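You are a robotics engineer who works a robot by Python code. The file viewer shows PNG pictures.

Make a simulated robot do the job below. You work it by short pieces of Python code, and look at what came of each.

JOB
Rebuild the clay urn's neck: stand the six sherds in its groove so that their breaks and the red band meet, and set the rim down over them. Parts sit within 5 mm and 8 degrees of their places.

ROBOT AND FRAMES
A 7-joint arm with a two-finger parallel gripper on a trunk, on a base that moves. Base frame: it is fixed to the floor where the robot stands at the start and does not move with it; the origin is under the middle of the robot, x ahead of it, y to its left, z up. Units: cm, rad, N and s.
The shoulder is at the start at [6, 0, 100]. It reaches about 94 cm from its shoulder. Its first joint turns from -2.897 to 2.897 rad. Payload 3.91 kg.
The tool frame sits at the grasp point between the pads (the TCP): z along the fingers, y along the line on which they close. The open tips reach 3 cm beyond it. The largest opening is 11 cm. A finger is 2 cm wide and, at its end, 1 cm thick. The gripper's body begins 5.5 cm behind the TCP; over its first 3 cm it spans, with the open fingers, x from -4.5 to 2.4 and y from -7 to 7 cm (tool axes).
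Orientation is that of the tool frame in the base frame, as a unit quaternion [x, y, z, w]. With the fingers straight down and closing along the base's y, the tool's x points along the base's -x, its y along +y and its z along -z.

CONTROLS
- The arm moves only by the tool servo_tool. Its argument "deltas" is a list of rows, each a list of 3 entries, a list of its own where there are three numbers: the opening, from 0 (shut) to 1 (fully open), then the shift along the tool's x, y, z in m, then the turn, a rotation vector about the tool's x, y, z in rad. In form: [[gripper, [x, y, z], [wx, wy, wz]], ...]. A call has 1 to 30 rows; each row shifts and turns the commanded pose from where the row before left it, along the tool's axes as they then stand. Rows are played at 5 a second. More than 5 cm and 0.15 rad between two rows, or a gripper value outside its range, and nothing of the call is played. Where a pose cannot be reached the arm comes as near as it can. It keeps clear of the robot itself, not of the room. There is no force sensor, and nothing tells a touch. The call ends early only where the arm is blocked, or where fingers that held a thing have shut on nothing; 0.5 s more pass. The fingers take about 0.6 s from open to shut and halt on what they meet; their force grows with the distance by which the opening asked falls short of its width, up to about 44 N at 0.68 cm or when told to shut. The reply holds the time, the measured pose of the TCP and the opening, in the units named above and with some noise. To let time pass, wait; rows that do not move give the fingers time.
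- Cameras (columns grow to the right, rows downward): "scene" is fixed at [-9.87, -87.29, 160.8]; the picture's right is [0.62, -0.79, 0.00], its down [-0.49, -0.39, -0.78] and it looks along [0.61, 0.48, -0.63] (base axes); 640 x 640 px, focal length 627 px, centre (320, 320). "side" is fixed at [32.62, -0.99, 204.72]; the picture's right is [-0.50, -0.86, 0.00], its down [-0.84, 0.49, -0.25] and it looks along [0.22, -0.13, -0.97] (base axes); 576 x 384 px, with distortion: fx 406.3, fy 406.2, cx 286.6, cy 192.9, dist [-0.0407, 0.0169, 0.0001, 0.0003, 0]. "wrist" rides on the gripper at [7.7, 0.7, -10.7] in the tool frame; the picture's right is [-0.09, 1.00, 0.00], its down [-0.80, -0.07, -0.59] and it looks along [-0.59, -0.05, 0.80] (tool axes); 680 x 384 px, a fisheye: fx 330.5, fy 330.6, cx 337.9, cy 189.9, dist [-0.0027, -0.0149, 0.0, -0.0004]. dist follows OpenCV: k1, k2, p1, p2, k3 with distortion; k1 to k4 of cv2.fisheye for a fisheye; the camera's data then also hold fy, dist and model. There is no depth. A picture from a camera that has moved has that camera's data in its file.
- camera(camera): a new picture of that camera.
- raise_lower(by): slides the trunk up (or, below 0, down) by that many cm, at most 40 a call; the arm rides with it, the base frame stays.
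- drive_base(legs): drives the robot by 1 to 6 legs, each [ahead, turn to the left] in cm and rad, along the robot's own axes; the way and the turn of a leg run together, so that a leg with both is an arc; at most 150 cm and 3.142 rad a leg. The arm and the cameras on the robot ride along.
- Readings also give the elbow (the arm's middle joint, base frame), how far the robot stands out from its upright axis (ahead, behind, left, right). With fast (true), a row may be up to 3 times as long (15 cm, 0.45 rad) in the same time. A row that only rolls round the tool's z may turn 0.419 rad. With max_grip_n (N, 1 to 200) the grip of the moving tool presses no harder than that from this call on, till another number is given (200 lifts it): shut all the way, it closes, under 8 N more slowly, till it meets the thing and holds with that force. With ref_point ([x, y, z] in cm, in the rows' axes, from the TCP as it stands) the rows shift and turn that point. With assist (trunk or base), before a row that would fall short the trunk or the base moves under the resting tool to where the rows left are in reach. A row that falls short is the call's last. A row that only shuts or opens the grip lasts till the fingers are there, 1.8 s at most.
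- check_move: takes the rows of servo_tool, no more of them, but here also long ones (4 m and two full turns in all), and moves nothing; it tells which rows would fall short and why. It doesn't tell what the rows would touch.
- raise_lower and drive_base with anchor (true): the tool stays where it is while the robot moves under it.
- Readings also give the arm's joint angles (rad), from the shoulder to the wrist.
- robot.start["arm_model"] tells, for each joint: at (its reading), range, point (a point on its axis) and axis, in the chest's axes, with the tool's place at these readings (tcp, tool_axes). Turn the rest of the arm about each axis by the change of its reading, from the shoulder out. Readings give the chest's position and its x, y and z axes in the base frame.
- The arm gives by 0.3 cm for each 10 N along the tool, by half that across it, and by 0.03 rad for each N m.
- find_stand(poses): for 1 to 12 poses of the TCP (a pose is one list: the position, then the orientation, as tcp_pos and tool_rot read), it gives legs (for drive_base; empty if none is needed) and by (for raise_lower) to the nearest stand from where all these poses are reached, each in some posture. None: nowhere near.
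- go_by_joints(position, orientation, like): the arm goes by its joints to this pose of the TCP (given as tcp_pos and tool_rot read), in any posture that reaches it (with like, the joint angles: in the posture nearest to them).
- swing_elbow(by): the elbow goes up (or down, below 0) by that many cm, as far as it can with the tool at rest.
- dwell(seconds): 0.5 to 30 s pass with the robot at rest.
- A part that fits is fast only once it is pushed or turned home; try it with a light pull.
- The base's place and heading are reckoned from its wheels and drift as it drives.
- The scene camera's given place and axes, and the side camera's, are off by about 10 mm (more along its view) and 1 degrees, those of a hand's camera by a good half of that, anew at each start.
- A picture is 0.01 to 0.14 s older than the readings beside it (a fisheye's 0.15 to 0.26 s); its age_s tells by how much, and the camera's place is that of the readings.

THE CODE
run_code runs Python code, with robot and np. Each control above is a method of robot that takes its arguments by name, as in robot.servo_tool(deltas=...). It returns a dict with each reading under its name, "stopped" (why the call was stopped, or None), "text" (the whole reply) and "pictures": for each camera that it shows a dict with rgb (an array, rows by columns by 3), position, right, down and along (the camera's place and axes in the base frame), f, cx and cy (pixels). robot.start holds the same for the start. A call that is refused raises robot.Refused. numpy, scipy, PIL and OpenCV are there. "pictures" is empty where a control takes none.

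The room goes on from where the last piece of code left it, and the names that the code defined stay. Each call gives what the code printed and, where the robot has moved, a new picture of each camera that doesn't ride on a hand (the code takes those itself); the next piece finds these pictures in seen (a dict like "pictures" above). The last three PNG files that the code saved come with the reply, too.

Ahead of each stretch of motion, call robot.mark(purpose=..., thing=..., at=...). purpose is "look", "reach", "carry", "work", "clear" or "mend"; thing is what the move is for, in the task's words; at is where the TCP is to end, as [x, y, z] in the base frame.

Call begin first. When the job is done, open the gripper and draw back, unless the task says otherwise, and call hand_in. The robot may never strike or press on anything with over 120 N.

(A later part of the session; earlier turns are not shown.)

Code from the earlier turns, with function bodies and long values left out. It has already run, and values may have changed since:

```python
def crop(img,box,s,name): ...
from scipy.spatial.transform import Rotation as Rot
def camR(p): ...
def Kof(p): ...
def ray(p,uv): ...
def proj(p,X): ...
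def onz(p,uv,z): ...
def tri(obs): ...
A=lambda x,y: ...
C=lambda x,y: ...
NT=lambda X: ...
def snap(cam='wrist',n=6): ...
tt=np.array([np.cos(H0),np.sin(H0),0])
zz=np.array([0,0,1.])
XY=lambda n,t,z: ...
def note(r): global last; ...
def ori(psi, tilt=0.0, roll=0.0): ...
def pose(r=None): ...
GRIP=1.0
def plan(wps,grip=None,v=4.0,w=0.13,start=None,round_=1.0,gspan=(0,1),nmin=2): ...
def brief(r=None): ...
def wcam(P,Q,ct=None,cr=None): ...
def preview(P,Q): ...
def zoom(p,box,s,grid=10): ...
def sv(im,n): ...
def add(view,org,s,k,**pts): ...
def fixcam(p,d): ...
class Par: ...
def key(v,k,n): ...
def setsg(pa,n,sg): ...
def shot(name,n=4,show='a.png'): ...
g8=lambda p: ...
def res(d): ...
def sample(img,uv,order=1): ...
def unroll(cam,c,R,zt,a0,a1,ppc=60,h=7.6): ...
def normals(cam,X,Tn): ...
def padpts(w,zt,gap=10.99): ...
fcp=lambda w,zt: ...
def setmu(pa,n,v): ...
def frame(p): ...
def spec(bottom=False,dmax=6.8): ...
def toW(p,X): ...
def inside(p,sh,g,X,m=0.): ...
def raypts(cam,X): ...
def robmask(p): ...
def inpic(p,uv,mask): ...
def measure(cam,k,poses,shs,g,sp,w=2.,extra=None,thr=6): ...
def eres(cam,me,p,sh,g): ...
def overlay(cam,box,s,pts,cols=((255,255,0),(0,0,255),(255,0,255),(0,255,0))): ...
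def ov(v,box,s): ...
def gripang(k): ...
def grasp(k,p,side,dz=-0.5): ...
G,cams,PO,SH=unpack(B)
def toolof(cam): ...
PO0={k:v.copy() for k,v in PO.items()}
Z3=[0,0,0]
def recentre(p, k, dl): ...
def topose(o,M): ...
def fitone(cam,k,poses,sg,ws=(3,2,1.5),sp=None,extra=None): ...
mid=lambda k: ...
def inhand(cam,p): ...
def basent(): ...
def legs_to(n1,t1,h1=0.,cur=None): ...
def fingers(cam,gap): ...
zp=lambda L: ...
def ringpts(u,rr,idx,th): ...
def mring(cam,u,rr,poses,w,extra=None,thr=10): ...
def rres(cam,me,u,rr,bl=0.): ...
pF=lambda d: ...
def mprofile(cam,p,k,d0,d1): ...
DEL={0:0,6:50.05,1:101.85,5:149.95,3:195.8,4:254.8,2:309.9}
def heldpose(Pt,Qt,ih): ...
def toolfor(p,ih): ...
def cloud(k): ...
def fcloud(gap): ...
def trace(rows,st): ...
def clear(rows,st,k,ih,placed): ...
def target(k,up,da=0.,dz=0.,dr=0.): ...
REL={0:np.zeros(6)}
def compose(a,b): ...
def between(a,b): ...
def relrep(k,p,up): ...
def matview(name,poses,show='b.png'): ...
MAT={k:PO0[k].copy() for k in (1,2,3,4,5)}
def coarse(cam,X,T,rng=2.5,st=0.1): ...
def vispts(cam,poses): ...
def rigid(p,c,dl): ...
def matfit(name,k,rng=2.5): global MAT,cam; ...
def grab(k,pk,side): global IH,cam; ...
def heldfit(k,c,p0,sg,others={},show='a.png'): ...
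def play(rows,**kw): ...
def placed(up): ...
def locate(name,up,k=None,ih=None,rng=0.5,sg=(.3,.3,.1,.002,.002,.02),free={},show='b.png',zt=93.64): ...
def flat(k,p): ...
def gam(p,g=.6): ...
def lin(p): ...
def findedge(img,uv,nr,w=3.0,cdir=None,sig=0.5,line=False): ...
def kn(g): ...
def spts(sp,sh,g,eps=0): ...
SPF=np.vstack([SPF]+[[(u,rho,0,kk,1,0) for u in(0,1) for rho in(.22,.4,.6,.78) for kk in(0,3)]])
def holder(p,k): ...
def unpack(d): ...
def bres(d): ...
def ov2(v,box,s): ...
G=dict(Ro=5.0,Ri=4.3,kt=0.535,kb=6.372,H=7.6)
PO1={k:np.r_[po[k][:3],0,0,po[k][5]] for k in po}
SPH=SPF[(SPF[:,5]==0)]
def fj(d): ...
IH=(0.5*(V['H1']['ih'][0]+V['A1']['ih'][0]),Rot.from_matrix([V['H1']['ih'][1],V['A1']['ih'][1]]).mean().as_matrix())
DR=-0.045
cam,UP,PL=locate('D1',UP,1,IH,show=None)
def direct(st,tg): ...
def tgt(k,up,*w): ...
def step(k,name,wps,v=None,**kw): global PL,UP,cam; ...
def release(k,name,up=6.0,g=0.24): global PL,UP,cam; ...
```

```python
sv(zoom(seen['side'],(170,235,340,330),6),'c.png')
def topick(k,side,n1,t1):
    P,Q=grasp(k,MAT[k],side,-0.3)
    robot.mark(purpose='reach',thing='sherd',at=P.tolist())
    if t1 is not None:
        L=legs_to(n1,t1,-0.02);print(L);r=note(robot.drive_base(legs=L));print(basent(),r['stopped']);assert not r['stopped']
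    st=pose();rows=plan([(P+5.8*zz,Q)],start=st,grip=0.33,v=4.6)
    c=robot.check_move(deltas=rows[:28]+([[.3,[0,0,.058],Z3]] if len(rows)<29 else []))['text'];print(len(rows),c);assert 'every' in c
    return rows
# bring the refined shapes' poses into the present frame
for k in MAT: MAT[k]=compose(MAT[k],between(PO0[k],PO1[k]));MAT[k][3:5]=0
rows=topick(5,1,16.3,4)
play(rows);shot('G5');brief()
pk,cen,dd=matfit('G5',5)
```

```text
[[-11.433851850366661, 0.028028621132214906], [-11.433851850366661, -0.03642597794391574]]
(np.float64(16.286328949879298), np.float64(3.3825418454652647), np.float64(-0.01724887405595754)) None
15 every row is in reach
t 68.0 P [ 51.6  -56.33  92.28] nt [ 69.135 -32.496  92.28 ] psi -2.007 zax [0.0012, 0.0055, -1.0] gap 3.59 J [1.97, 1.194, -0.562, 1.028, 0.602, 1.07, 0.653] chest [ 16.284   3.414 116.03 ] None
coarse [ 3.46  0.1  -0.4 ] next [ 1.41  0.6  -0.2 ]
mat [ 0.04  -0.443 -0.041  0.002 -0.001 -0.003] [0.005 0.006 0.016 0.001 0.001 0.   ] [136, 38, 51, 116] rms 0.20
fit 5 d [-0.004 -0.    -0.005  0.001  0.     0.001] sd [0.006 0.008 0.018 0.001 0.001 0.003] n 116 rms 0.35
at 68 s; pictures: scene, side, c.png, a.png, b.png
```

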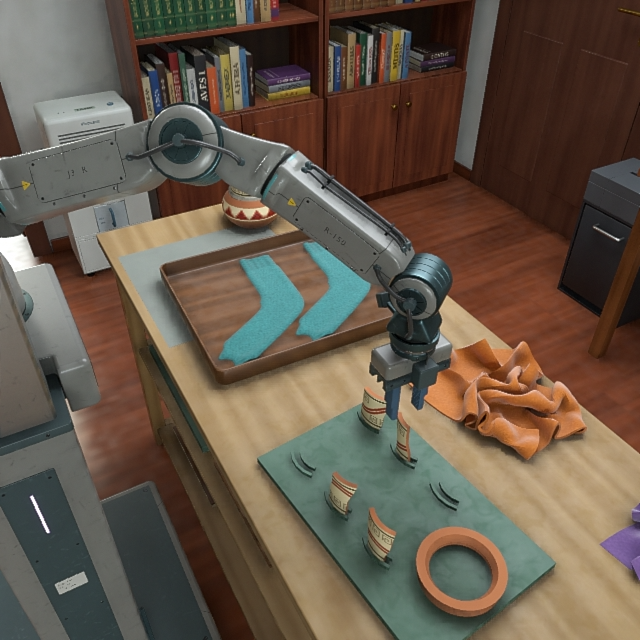

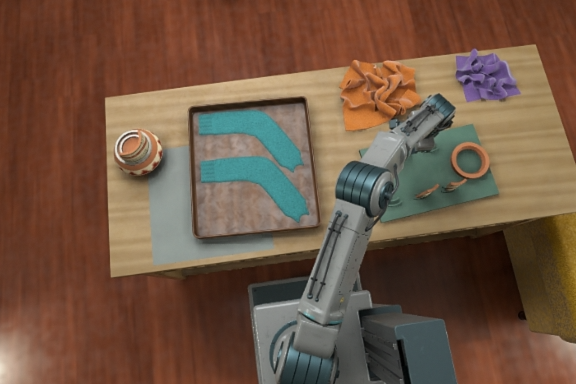

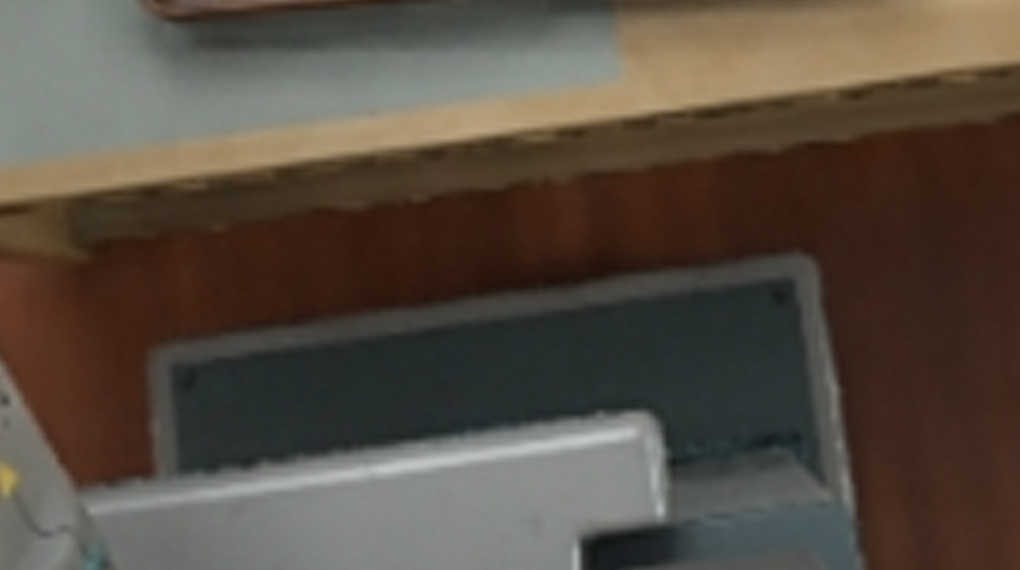

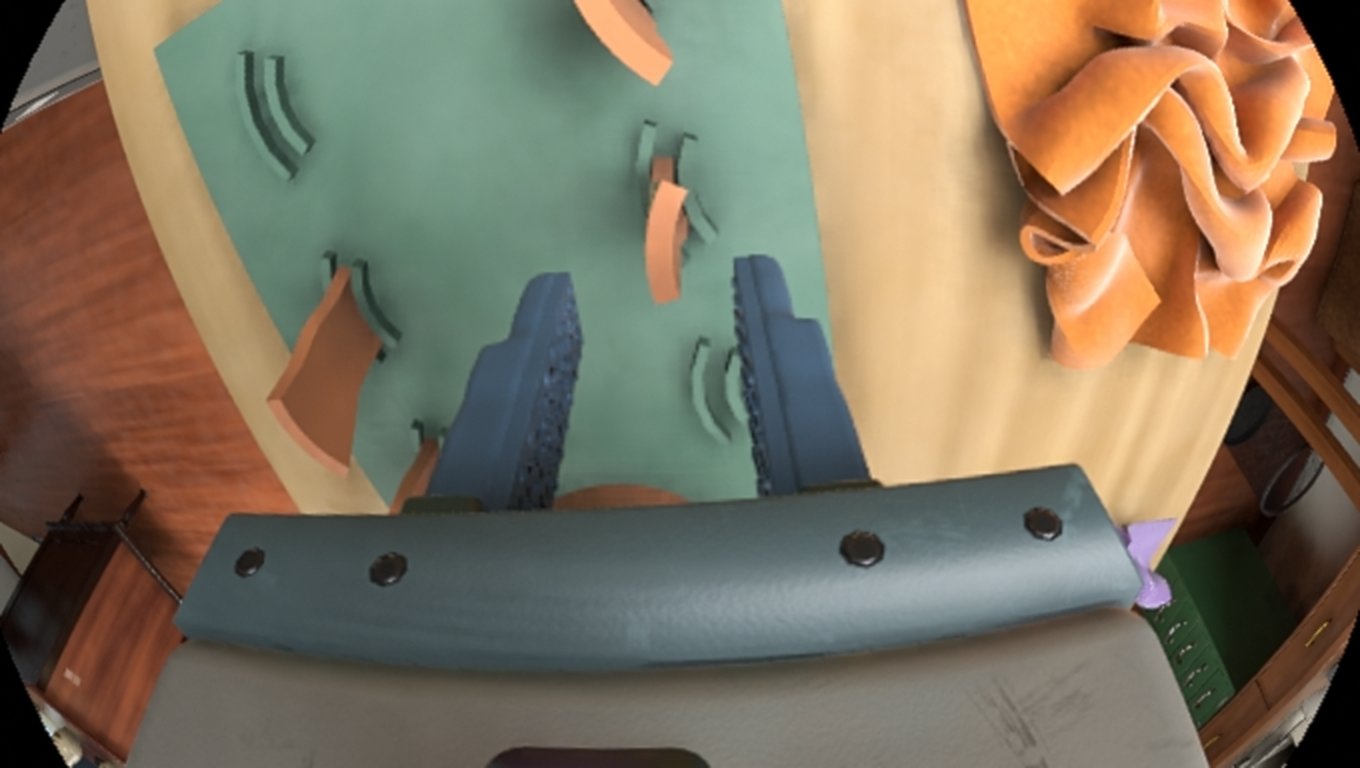

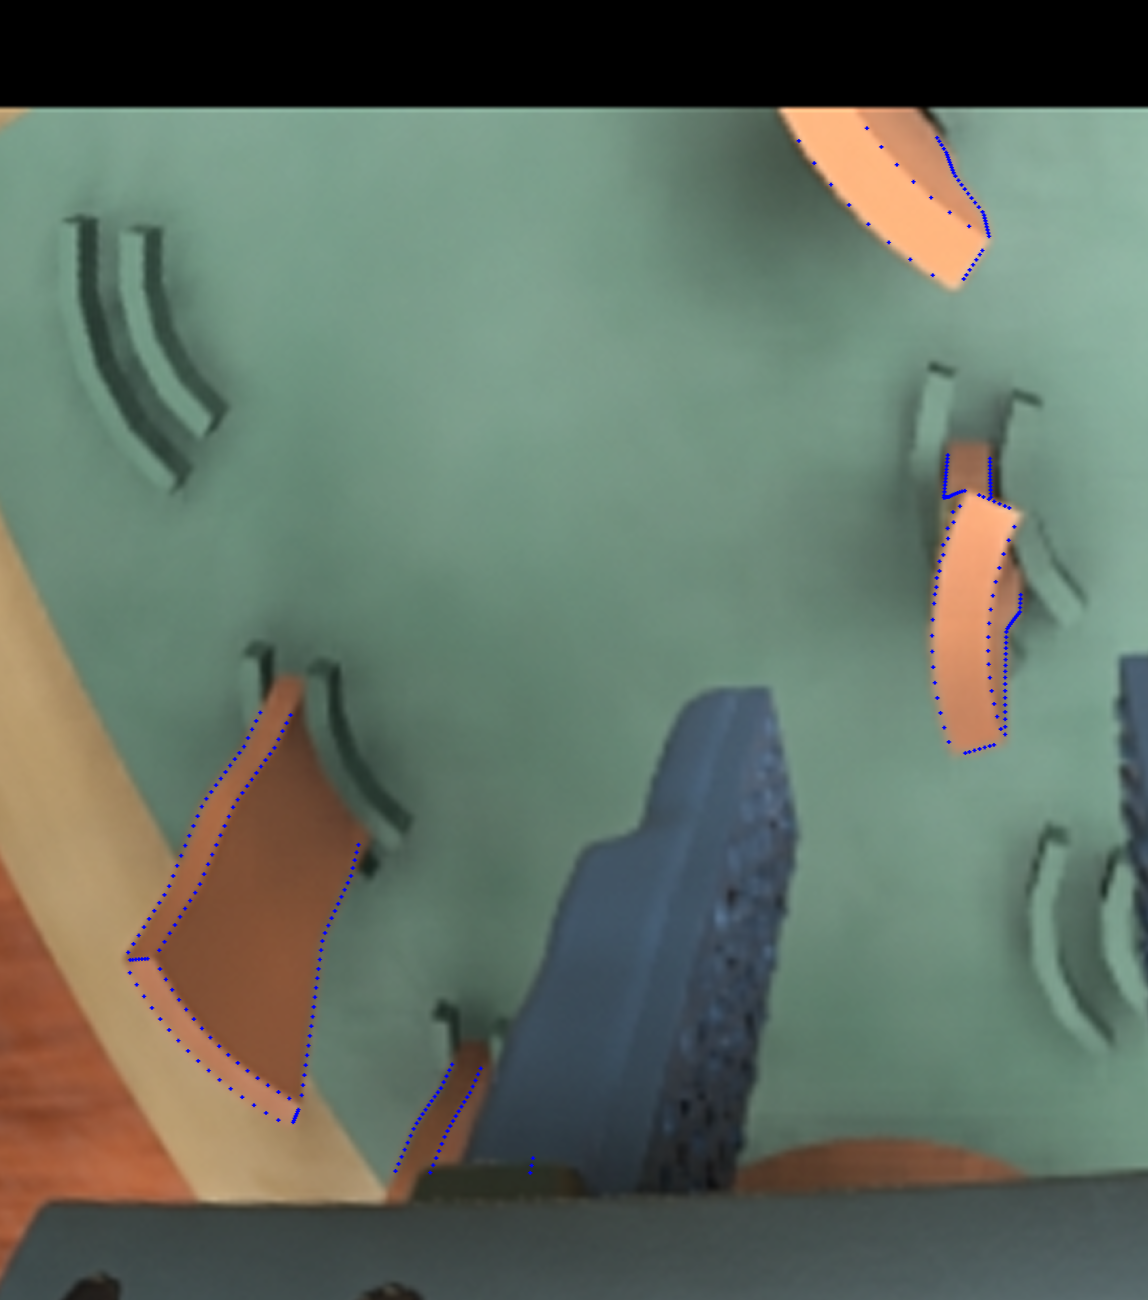

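```python
def heldfit(k,c,p0,sg,others={},show='a.png',ws=(5,3,1.5,1.2)):
    fx=fingers(c,.75)
    ph,me=fitone(c,k,{**others,k:p0},sg,ws=ws,sp=SPH,extra=fx);ih=inhand(c,ph)
    print('origin',ih[0],'yaw',ih[1][1,1].round(3),'zaxis',ih[1][:,2],'foot centre',ih[0]-7.6*ih[1][:,2],'world tilt',ph[3:5])
    c2=dict(c);c2['rgb']=gam(c,.7)
    if show: sv(overlay(c2,(270,55,390,250),5,[measure(c,k,{**others,k:ph},SH,G,SPF,extra=fx)['all']],[(0,0,255)]),show)
    return ih
UP=rigid(UP,cen,dd*[1,1,0,0,0,1])
grab(5,pk,1)
```

```text
t 71.1 P [ 51.55 -56.67  86.33] nt [ 69.218 -32.83   86.33 ] psi -2.007 zax [-0.0029, -0.0066, -1.0] gap 0.76 J [1.993, 1.306, -0.541, 0.965, 0.62, 1.005, 0.66] chest [ 16.284   3.414 116.03 ] None
exec [ 0.075 -0.085  0.037]
fit 5 d [ 0.021 -0.123 -0.011 -0.005  0.01  -0.006] sd [0.009 0.012 0.025 0.001 0.001 0.004] n 106 rms 0.33
origin [-0.062  4.58  -0.221] yaw -0.005 zaxis [-0.002  0.007 -1.   ] foot centre [-0.046  4.529  7.379] world tilt [-0.001  0.009]
at 71 s; pictures: scene, side, a.png
```

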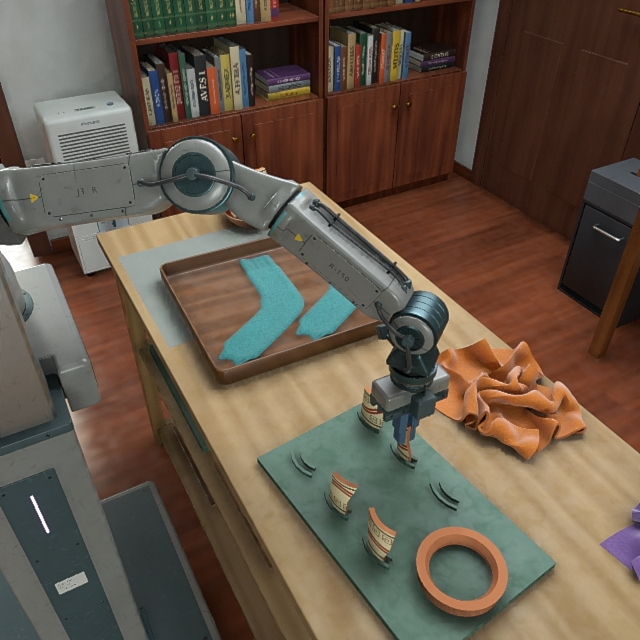

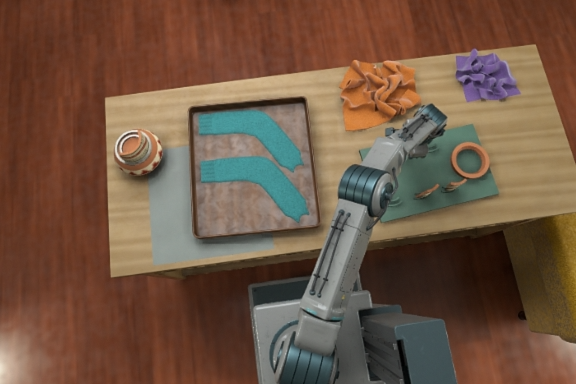

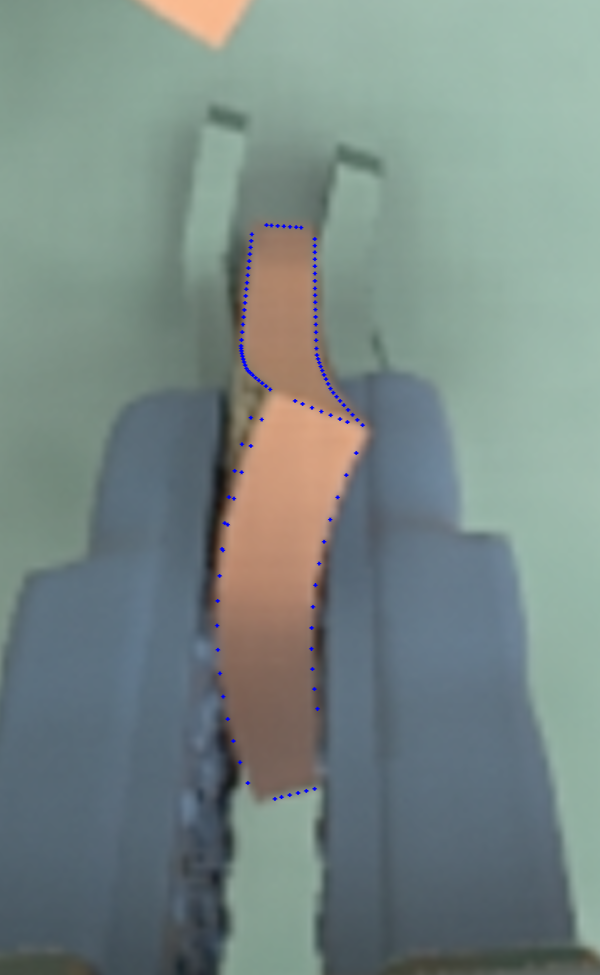

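```python
def carry(k,n1,t1,Pg,Qg,obst):
    # arm first to the pose that becomes (Pg,Qg) once the base has driven to (n1,t1)
    n0,t0,h0=basent();h1=-0.02;Rz=Rot.from_euler('z',h0-h1)
    Pn=XY(n0,t0,0)+Rz.apply(Pg-XY(n1,t1,0));Qn=Rz*Qg;st=toolof(cam)
    rows=plan([(st[0]+2*zz,st[1]),(st[0]+11*zz,st[1]),(Pn,Qn)],start=st,v=[1.2,3.5,4.6],w=0.14)
    if obst: cl=clear(rows,st,k,IH,obst).min(1);print(len(rows),'clear',cl);assert cl.min()>1
    play(rows);brief()
    L=legs_to(n1,t1,h1);print(L);r=note(robot.drive_base(legs=L));print(basent(),r['stopped'])
Pg,Qg=toolfor(tgt(5,UP,4),IH)
robot.mark(purpose='carry',thing='sherd',at=Pg.tolist())
carry(5,19,38,Pg+8.5*zz-6.5*tt,Qg,MAT)
shot('A5');brief()
cam,UP,PL=locate('A5',UP,5,IH,rng=3,sg=(1,1,.15,.002,.002,.03))
ih2=heldfit(5,cam,heldpose(*toolof(cam),IH),[.05,.05,.02,.004,.004,.02],PL,'c.png',ws=(3,1.5,1.2))
```

```text
25 clear [2.52 3.98]
t 76.6 P [ 80.64 -23.76 101.62] nt [ 83.62    8.666 101.62 ] psi 0.664 zax [-0.0045, 0.0069, -1.0] gap 0.78 J [1.552, 0.997, -0.033, 1.009, 0.035, 1.143, -1.086] chest [ 16.284   3.414 116.03 ] None
[[17.356583165692477, -0.12166040589032195], [17.356583165692477, 0.1183709486040038]]
(np.float64(18.9615143715501), np.float64(38.44961732888247), np.float64(-0.022173197723479587)) None
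t 79.9 P [ 96.21   7.23 101.6 ] nt [ 86.246  43.247 101.6  ] psi 0.658 zax [-0.0045, 0.0069, -1.0] gap 0.78 J [1.552, 0.997, -0.033, 1.009, 0.037, 1.143, -1.086] chest [ 18.962  38.396 115.92 ] None
coarse [ 5.39 -0.4   0.4 ] next [ 3.49 -1.1   0.6 ]
A5 urn [95.868 16.877 93.635 -0.002 -0.     2.683] moved [-0.416  0.505  0.118 -0.003 -0.003  0.002] sd [0.007 0.014 0.017 0.001 0.001 0.002] n 208 [77, 119, 97] rms 0.23
6 dr mm [0.6 0.6 0.5 0.7 0.6 0.4] da deg [ 0.6  0.3 -0.   0.4  0.1 -0.2] dz mm [0.1 0.1 0.1 0.1]
1 dr mm [-0.5 -0.5 -0.5 -0.5 -0.5 -0.3] da deg [-0.7 -0.4 -0.2 -0.6 -0.3 -0. ] dz mm [-0. -0. -0. -0.]
held 5 dr mm [64.5 57.6 47.2 58.  50.  39.9] da deg [-13.3 -26.3 -39.7 -25.4 -36.2 -47.5] dz mm [83.2 83.2 83.2 83.3]
fit 5 d [-0.036 -0.008  0.017  0.     0.002  0.009] sd [0.01  0.006 0.017 0.001 0.001 0.004] n 98 rms 0.22
origin [ 0.009  4.591 -0.245] yaw 0.004 zaxis [-0.004  0.005 -1.   ] foot centre [0.038 4.552 7.354] world tilt [-0.     0.003]
at 80 s; pictures: scene, side, a.png, b.png, c.png
```

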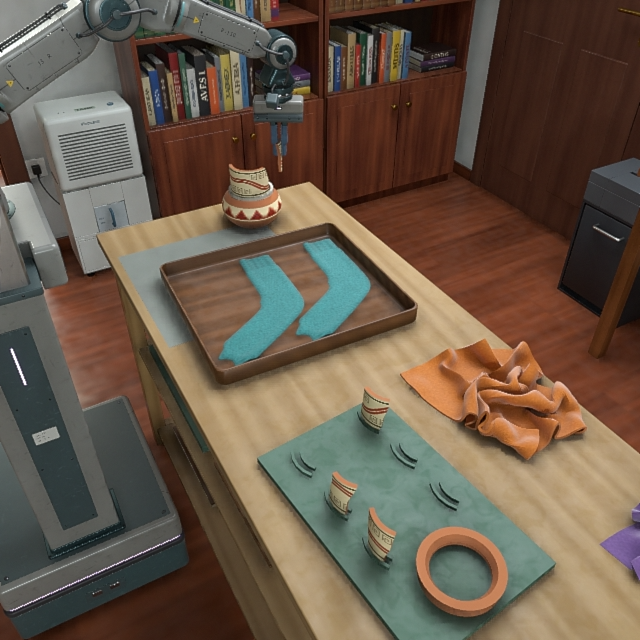

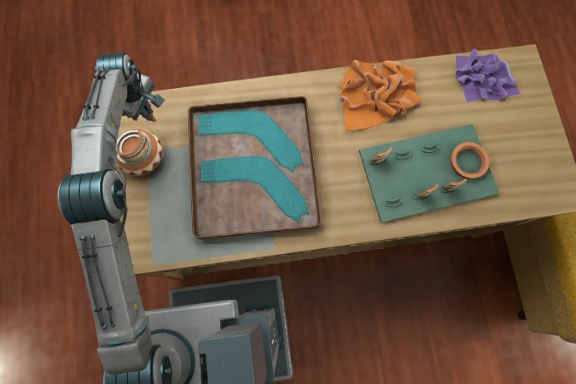

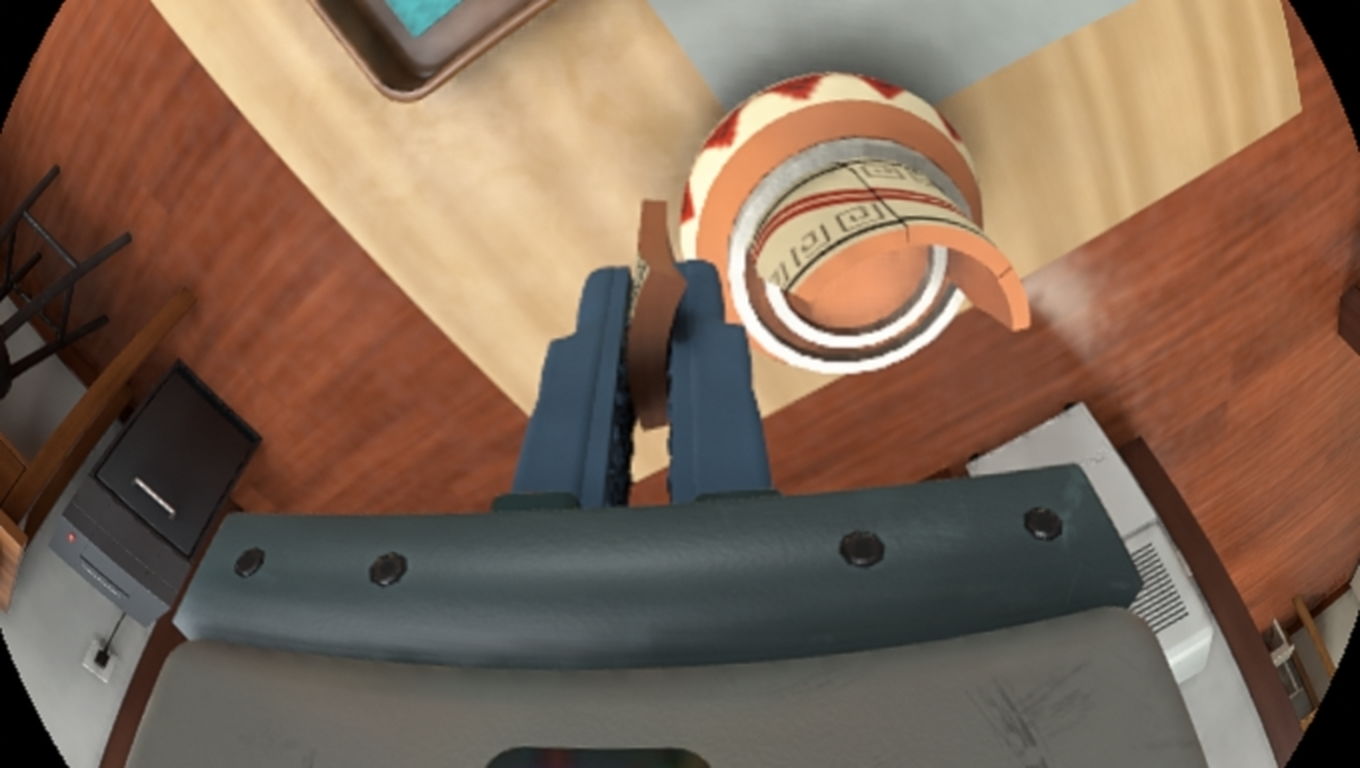

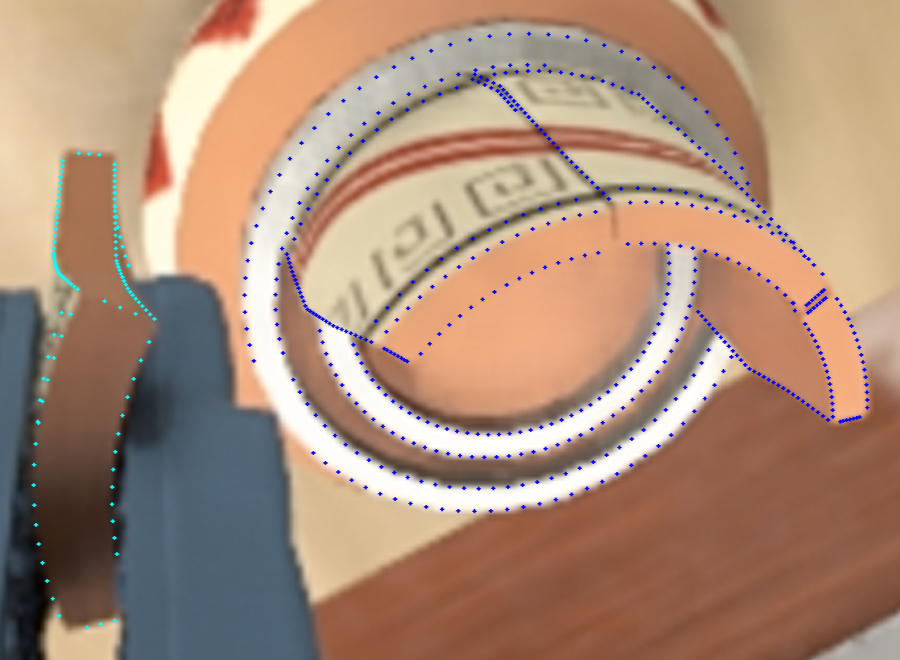

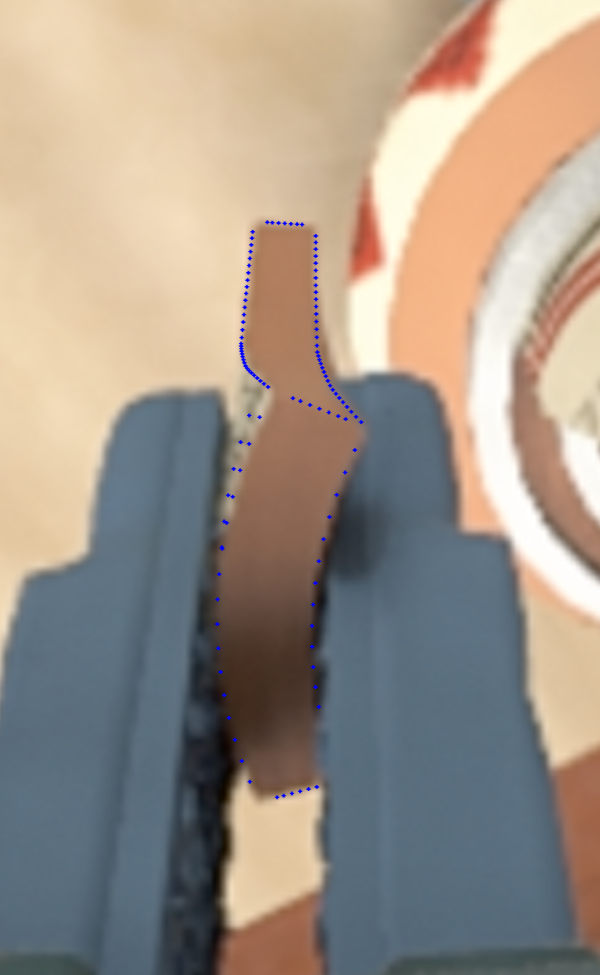

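```python
def mixih(a,b,w=.5): return ((1-w)*a[0]+w*b[0],Rot.from_matrix([a[1],b[1]]).mean([1-w,w]).as_matrix())
IH=mixih(IH,ih2,.65)
wps=[(6,4.5,0.8),(4.5,1.25,DR)]
st=toolof(cam);print(clear(plan([toolfor(tgt(5,UP,*w),IH) for w in wps],start=st,v=[2.6,1.5]),st,5,IH,PL))
assert clear(plan([toolfor(tgt(5,UP,*w),IH) for w in wps],start=st,v=[2.6,1.5]),st,5,IH,PL).min()>0.4
step(5,'B5',wps,v=[2.6,1.5])
```

```text
[[2.85 2.11 1.31 0.82 0.74 0.56 0.45]
 [5.06 3.76 2.41 1.7  1.42 1.06 0.83]]
clear [0.45 0.83]
t 82.2 P [98.82 13.55 94.57] nt [86.258 50.085 94.57 ] psi 0.666 zax [-0.0001, 0.0063, -1.0] gap 0.78 J [1.452, 1.094, -0.031, 1.021, 0.04, 1.026, -0.993] chest [ 18.964  38.418 115.92 ] None
coarse [ 5.69 -0.1   0.1 ] next [ 2.72 -0.5  -0.45]
B5 urn [95.753 16.961 93.643 -0.     0.003  2.681] moved [-0.115  0.084  0.009  0.002  0.003 -0.002] sd [0.005 0.009 0.009 0.001 0.001 0.002] n 181 [79, 97, 95] rms 0.21
6 dr mm [0.5 0.4 0.2 0.6 0.4 0.2] da deg [ 0.3  0.  -0.1  0.1 -0.2 -0.3] dz mm [0.1 0.1 0.1 0.1]
1 dr mm [-0.7 -0.9 -0.9 -0.8 -0.9 -0.8] da deg [-1.  -0.5 -0.  -0.9 -0.3  0.3] dz mm [ 0. -0.  0. -0.]
held 5 dr mm [-0.5 -0.1  0.3  0.   0.3  0.6] da deg [5.8 5.9 5.9 6.1 6.  5.8] dz mm [12.2 12.2 12.2 12.2]
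at 82 s; pictures: scene, side, b.png
```

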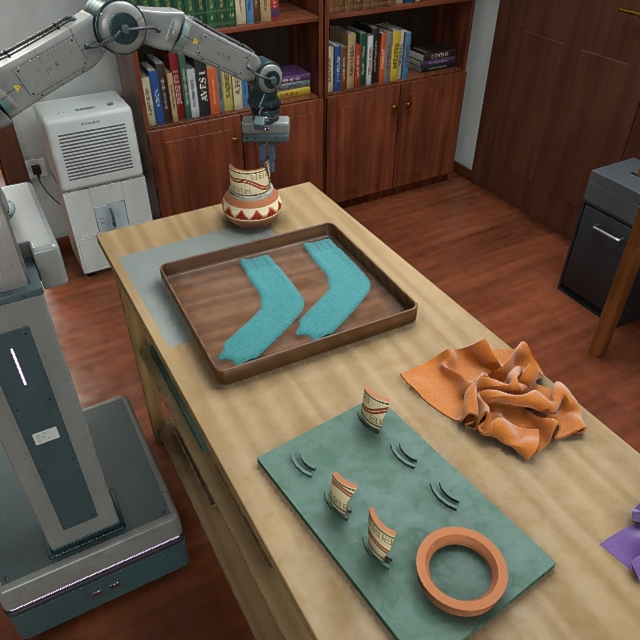

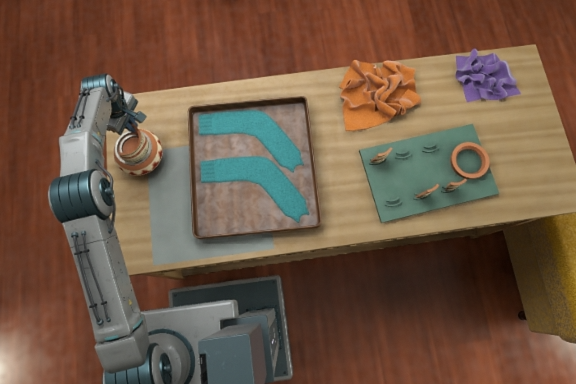

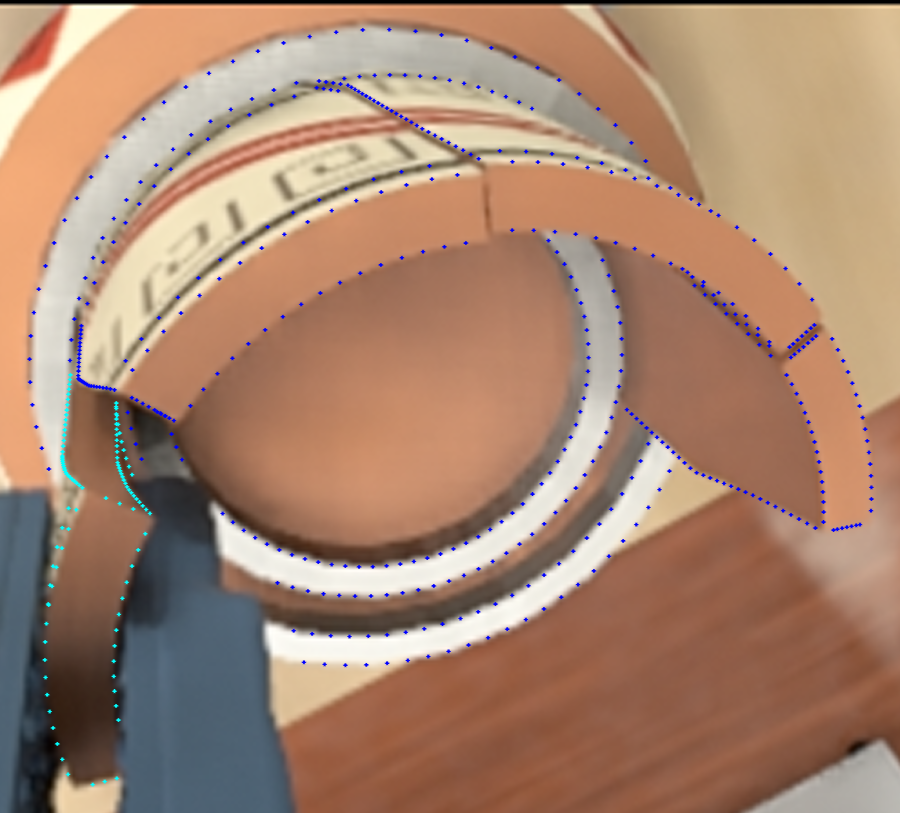

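```python
step(5,'C5',[(5.6,1.08,DR),(5.4,0.88,DR),(5.0,0.5,DR)],show=None)
```

```text
clear [0.44 0.63]
t 83.5 P [98.5  13.59 94.13] nt [85.947 50.001 94.13 ] psi 0.673 zax [0.0037, 0.0076, -1.0] gap 0.78 J [1.452, 1.094, -0.03, 1.04, 0.038, 1.007, -1.0] chest [ 18.921  38.39  116.03 ] None
coarse [5.45 0.15 0.05] next [ 2.54 -0.3  -0.5 ]
C5 urn [95.906 16.959 93.683  0.     0.001  2.683] moved [ 0.153 -0.002  0.04   0.001 -0.002  0.002] sd [0.005 0.008 0.009 0.001 0.001 0.002] n 168 [75, 98, 94] rms 0.24
6 dr mm [0.6 0.4 0.2 0.6 0.4 0.2] da deg [ 0.3  0.  -0.2  0.1 -0.2 -0.3] dz mm [0.1 0.1 0.1 0.1]
1 dr mm [-0.7 -0.9 -0.9 -0.7 -0.9 -0.8] da deg [-1.  -0.6 -0.1 -0.9 -0.4  0.2] dz mm [ 0. -0.  0. -0.]
held 5 dr mm [-1.1 -1.8 -2.1 -1.5 -1.7 -1.8] da deg [2.6 3.3 4.3 3.7 4.3 5. ] dz mm [7.4 7.5 7.4 7.5]
at 83 s; pictures: scene, side
```

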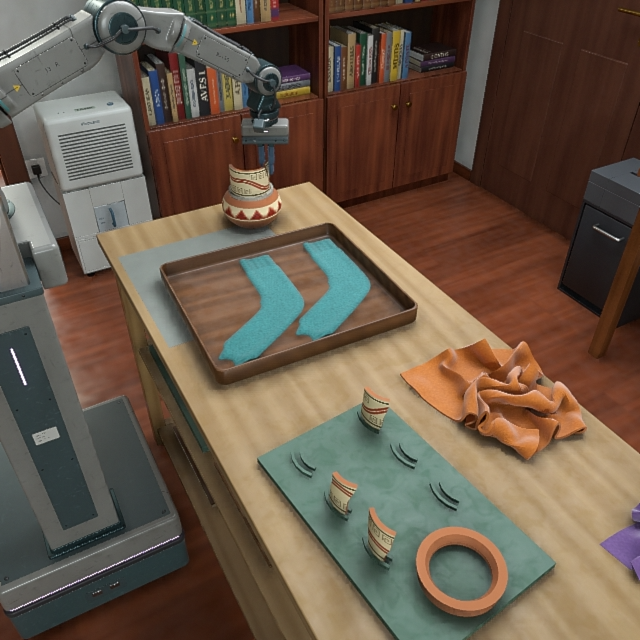

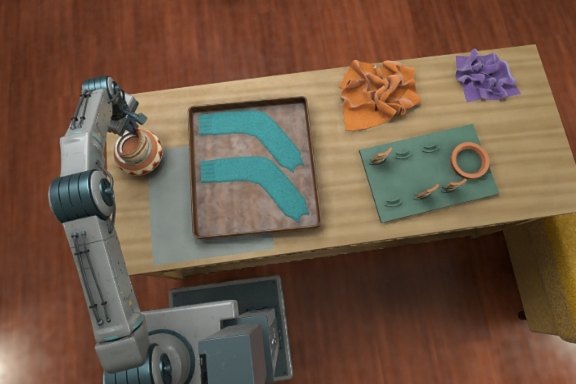

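```python
def slide(k,name,frm,wps,**kw):
    global cam,UP,PL
    rows=direct(toolfor(tgt(k,UP,*frm),IH),[toolfor(tgt(k,UP,*w),IH) for w in wps])
    play(rows);shot(name,show=None);brief();cam,UP,PL=locate(name,UP,k,IH,**kw)
slide(5,'D5',(3.7,0.5,-0.16),[(3.7,0.63,-0.06),(3.6,0.6,0.01),(3.5,0.42,0.0)],show=None)
```

```text
t 84.7 P [98.58 13.42 94.08] nt [86.086 49.874 94.08 ] psi 0.671 zax [0.0018, 0.007, -1.0] gap 0.78 J [1.454, 1.098, -0.03, 1.031, 0.038, 1.014, -1.002] chest [ 18.912  38.386 116.03 ] None
coarse [ 5.53 -0.05  0.05] next [ 2.58 -0.4  -0.5 ]
D5 urn [95.843 16.985 93.628 -0.     0.     2.681] moved [-0.062  0.026 -0.056 -0.001 -0.001 -0.002] sd [0.005 0.008 0.008 0.001 0.001 0.002] n 173 [72, 97, 89] rms 0.24
6 dr mm [0.5 0.4 0.2 0.4 0.3 0.1] da deg [ 0.2 -0.  -0.2  0.  -0.2 -0.2] dz mm [0.1 0.1 0.1 0.1]
1 dr mm [-0.7 -0.9 -0.9 -0.8 -0.9 -0.8] da deg [-1.  -0.6 -0.1 -0.9 -0.3  0.2] dz mm [ 0. -0.  0. -0.]
held 5 dr mm [-0.6 -1.2 -1.6 -1.1 -1.4 -1.6] da deg [2.9 3.4 4.  3.5 4.  4.5] dz mm [7.3 7.4 7.4 7.4]
at 85 s; pictures: scene, side
```

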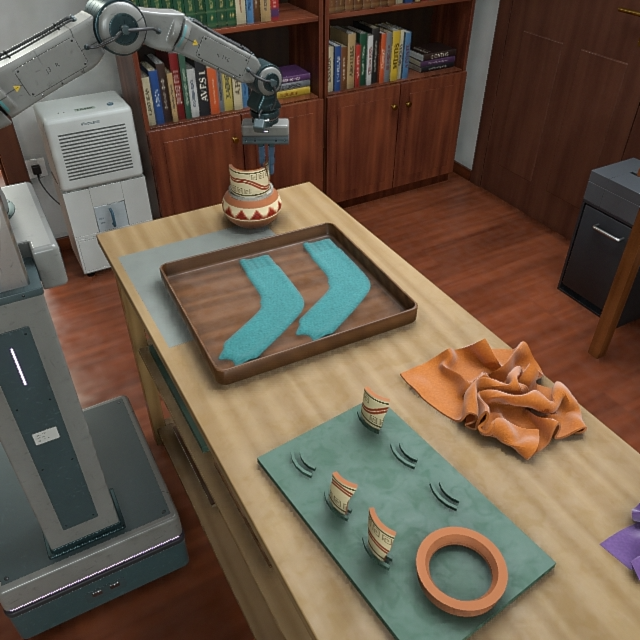

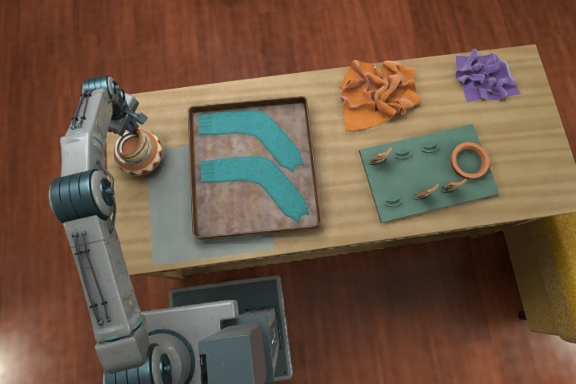

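```python
robot.mark(purpose='mend',thing='sherd',at=toolfor(tgt(5,UP,3.5,.95),IH)[0].tolist())
slide(5,'E5',(3.5,0.42,0.0),[(3.5,0.95,-0.02)],show=None)
ih2=heldfit(5,cam,heldpose(*toolof(cam),IH),[.05,.05,.02,.004,.004,.02],PL,'c.png',ws=(2,1.5,1.2));relrep(5,heldpose(*toolof(cam),ih2),UP)
```

```text
t 85.9 P [98.72 13.52 94.26] nt [86.177 50.019 94.26 ] psi 0.671 zax [-0.0001, 0.0063, -1.0] gap 0.78 J [1.452, 1.094, -0.03, 1.031, 0.038, 1.018, -1.0] chest [ 19.071  38.289 115.93 ] None
coarse [5.4  0.05 0.05] next [ 2.6 -0.4 -0.5]
E5 urn [95.856 17.012 93.687  0.002  0.002  2.682] moved [0.013 0.027 0.059 0.002 0.001 0.   ] sd [0.005 0.008 0.009 0.001 0.001 0.002] n 178 [79, 98, 94] rms 0.23
6 dr mm [0.5 0.4 0.2 0.5 0.3 0.1] da deg [ 0.3  0.  -0.1  0.  -0.1 -0.3] dz mm [0.1 0.1 0.1 0.1]
1 dr mm [-0.7 -0.8 -0.9 -0.8 -0.9 -0.8] da deg [-1.  -0.6 -0.1 -0.9 -0.4  0.2] dz mm [ 0. -0.  0. -0.]
held 5 dr mm [-0.4 -0.8 -1.1 -0.7 -0.9 -1.1] da deg [3.4 3.7 4.1 3.8 4.1 4.5] dz mm [9.7 9.8 9.7 9.8]
fit 5 d [-0.018 -0.01   0.016 -0.001  0.002  0.003] sd [0.014 0.009 0.017 0.002 0.003 0.004] n 83 rms 0.28
origin [ 0.01   4.589 -0.256] yaw 0.004 zaxis [-0.006  0.005 -1.   ] foot centre [0.054 4.55  7.344] world tilt [0.    0.002]
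5 dr mm [-0.3 -0.8 -1.2 -0.7 -1.  -1.3] da deg [3.3 3.5 4.  3.4 3.7 4.1] dz mm [9.9 9.9 9.9 9.9]
at 86 s; pictures: scene, side, c.png
```

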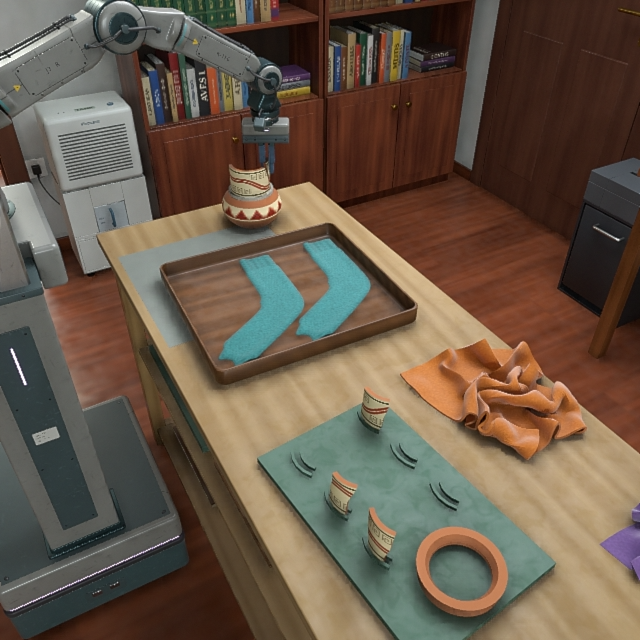

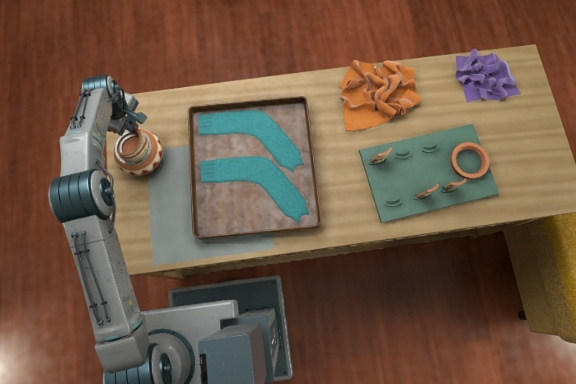

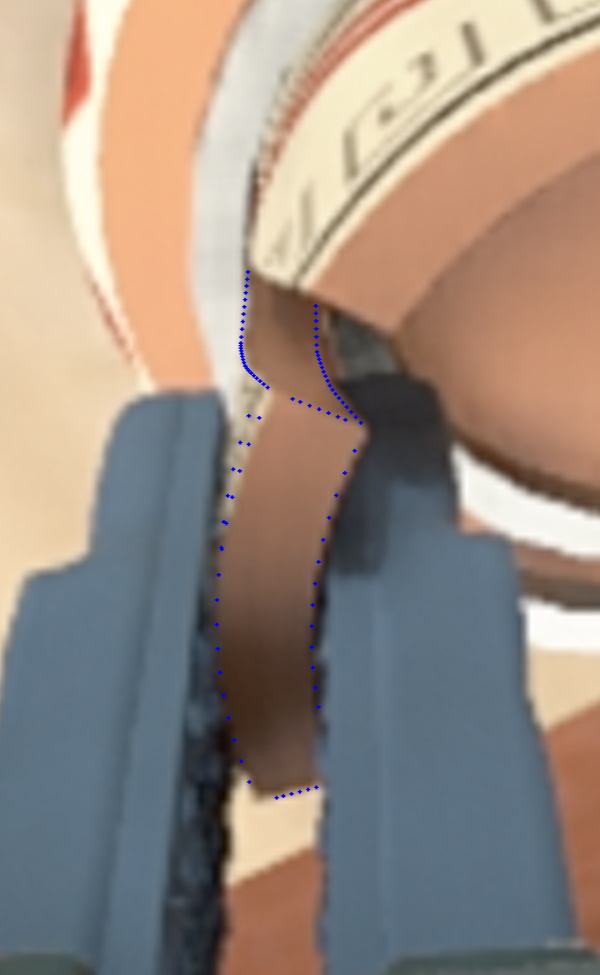

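```python
IH=mixih(IH,ih2,.5)
robot.mark(purpose='carry',thing='sherd',at=toolfor(tgt(5,UP),IH)[0].tolist())
step(5,'F5',[(3.8,0.92,-.04),(3.7,0.8,-.04),(3.6,0.68,-.04),(3.5,0.5,-.04)],show=None)
```

```text
clear [0.34 0.54]
t 87.4 P [98.73 13.46 94.08] nt [86.209 49.968 94.08 ] psi 0.645 zax [0.0025, 0.0051, -1.0] gap 0.78 J [1.45, 1.1, -0.037, 1.026, 0.044, 1.014, -0.976] chest [ 19.043  38.278 115.93 ] None
coarse [ 5.34 -0.    0.1 ] next [ 2.74 -0.25 -0.5 ]
F5 urn [95.864 17.107 93.584  0.001  0.003  2.681] moved [ 0.008  0.095 -0.103 -0.     0.001 -0.001] sd [0.005 0.008 0.008 0.001 0.001 0.002] n 183 [77, 98, 92] rms 0.23
6 dr mm [0.5 0.4 0.2 0.5 0.3 0.1] da deg [ 0.3  0.  -0.2  0.  -0.2 -0.3] dz mm [0.1 0.1 0.1 0.1]
1 dr mm [-0.7 -0.8 -0.8 -0.8 -0.9 -0.8] da deg [-0.9 -0.5 -0.1 -0.8 -0.3  0.2] dz mm [ 0. -0.  0. -0.]
held 5 dr mm [0.2 0.3 0.5 0.6 0.7 0.8] da deg [4.  3.9 3.7 4.  3.8 3.5] dz mm [7.5 7.5 7.5 7.5]
at 87 s; pictures: scene, side
```

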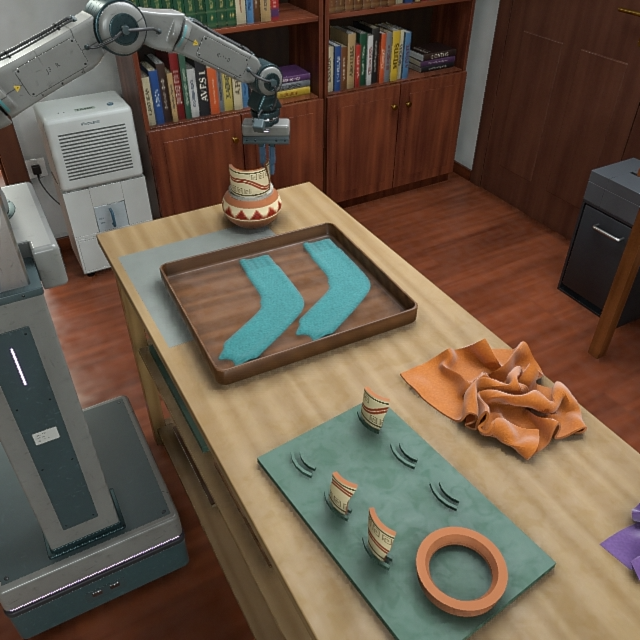

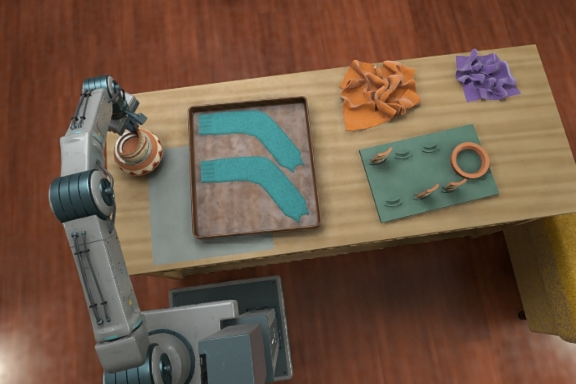

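```python
def nudge(k,name,incs,**kw):
    # pure shifts in mm: along the groove (ccw), outward, up
    global cam,UP,PL
    a=UP[5]+np.radians(DEL[k])+SH[k][:,-1].mean();er=np.array([np.cos(a),np.sin(a),0]);et=np.cross(zz,er);Q=toolof(cam)[1]
    play([[GRIP,(Q.inv().apply(i[0]*et+i[1]*er+i[2]*zz)/1000).tolist(),Z3] for i in incs]);shot(name,show=None);brief();cam,UP,PL=locate(name,UP,k,IH,**kw)
nudge(5,'I5',[(0,-0.9,1.1),(0,-0.7,0),(0,-0.7,-0.3),(0,0,-1.5)],show=None)
```

```text
t 89.2 P [98.53 13.65 93.83] nt [85.952 50.067 93.83 ] psi 0.645 zax [0.0013, 0.0025, -1.0] gap 0.78 J [1.447, 1.096, -0.037, 1.042, 0.044, 1.002, -0.974] chest [ 19.088  38.274 115.93 ] None
coarse [ 5.54  0.05 -0.1 ] next [2.51 0.5  0.5 ]
I5 urn [95.896 17.001 93.644  0.     0.001  2.682] moved [ 0.032 -0.106  0.06  -0.001 -0.002  0.001] sd [0.005 0.009 0.009 0.001 0.001 0.002] n 170 [72, 101, 91] rms 0.24
6 dr mm [0.5 0.4 0.2 0.5 0.3 0.1] da deg [ 0.2  0.  -0.2  0.  -0.1 -0.2] dz mm [0.1 0.1 0.1 0.1]
1 dr mm [-0.7 -0.9 -0.9 -0.8 -0.8 -0.7] da deg [-1.  -0.6 -0.1 -0.8 -0.3  0.2] dz mm [-0. -0. -0. -0.]
held 5 dr mm [-1.6 -1.7 -1.6 -1.3 -1.3 -1.1] da deg [2.6 3.4 4.2 3.4 3.9 4.4] dz mm [4.7 4.8 4.8 4.7]
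at 89 s; pictures: scene, side
```

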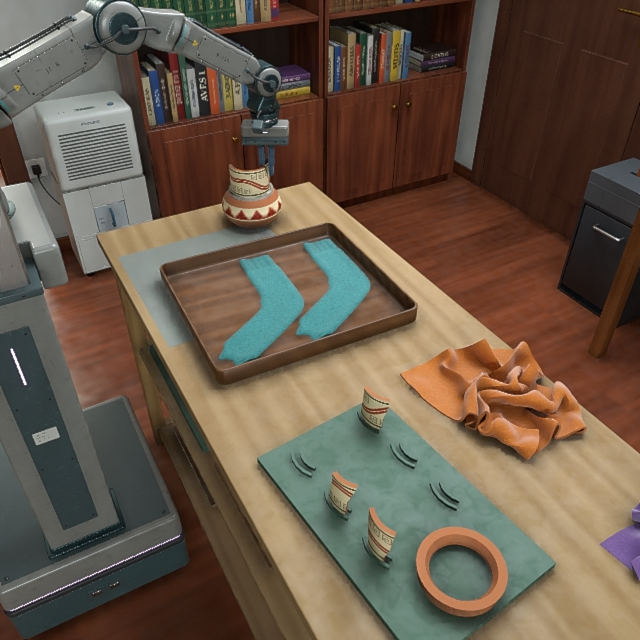

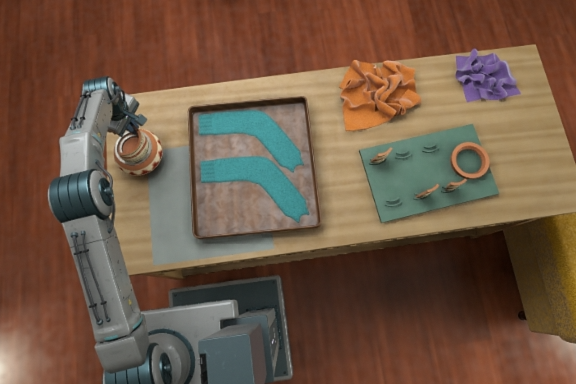

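```python
step(5,'J5',[(1.6,0.3,-.06),(0.1,0.12,-.05),(-0.2,-0.03,-.05)])
```

```text
clear [0.04 0.16]
t 90.5 P [98.39 13.35 93.31] nt [85.936 49.737 93.31 ] psi 0.582 zax [-0.0034, 0.0115, -0.9999] gap 0.78 J [1.45, 1.107, -0.045, 1.035, 0.061, 1.007, -0.927] chest [ 19.088  38.274 115.93 ] None
coarse [ 5.28 -0.   -0.05] next [ 2.32 -0.5  -0.5 ]
J5 urn [95.864 16.956 93.667  0.001  0.001  2.681] moved [-0.031 -0.045  0.023  0.001 -0.    -0.001] sd [0.005 0.008 0.008 0.001 0.001 0.002] n 172 [73, 96, 88] rms 0.29
6 dr mm [0.5 0.3 0.1 0.5 0.3 0.1] da deg [ 0.2 -0.  -0.1  0.1 -0.1 -0.2] dz mm [0.1 0.1 0.1 0.1]
1 dr mm [-0.5 -0.7 -0.7 -0.7 -0.9 -0.8] da deg [-1.  -0.6 -0.3 -0.9 -0.4  0.1] dz mm [ 0. -0.  0. -0.]
held 5 dr mm [-0.9 -0.9 -0.9 -1.3 -1.3 -1.2] da deg [-0.4  0.   0.5 -0.2  0.3  0.8] dz mm [-0.2 -0.3 -0.3 -0.3]
at 91 s; pictures: scene, side, b.png
```

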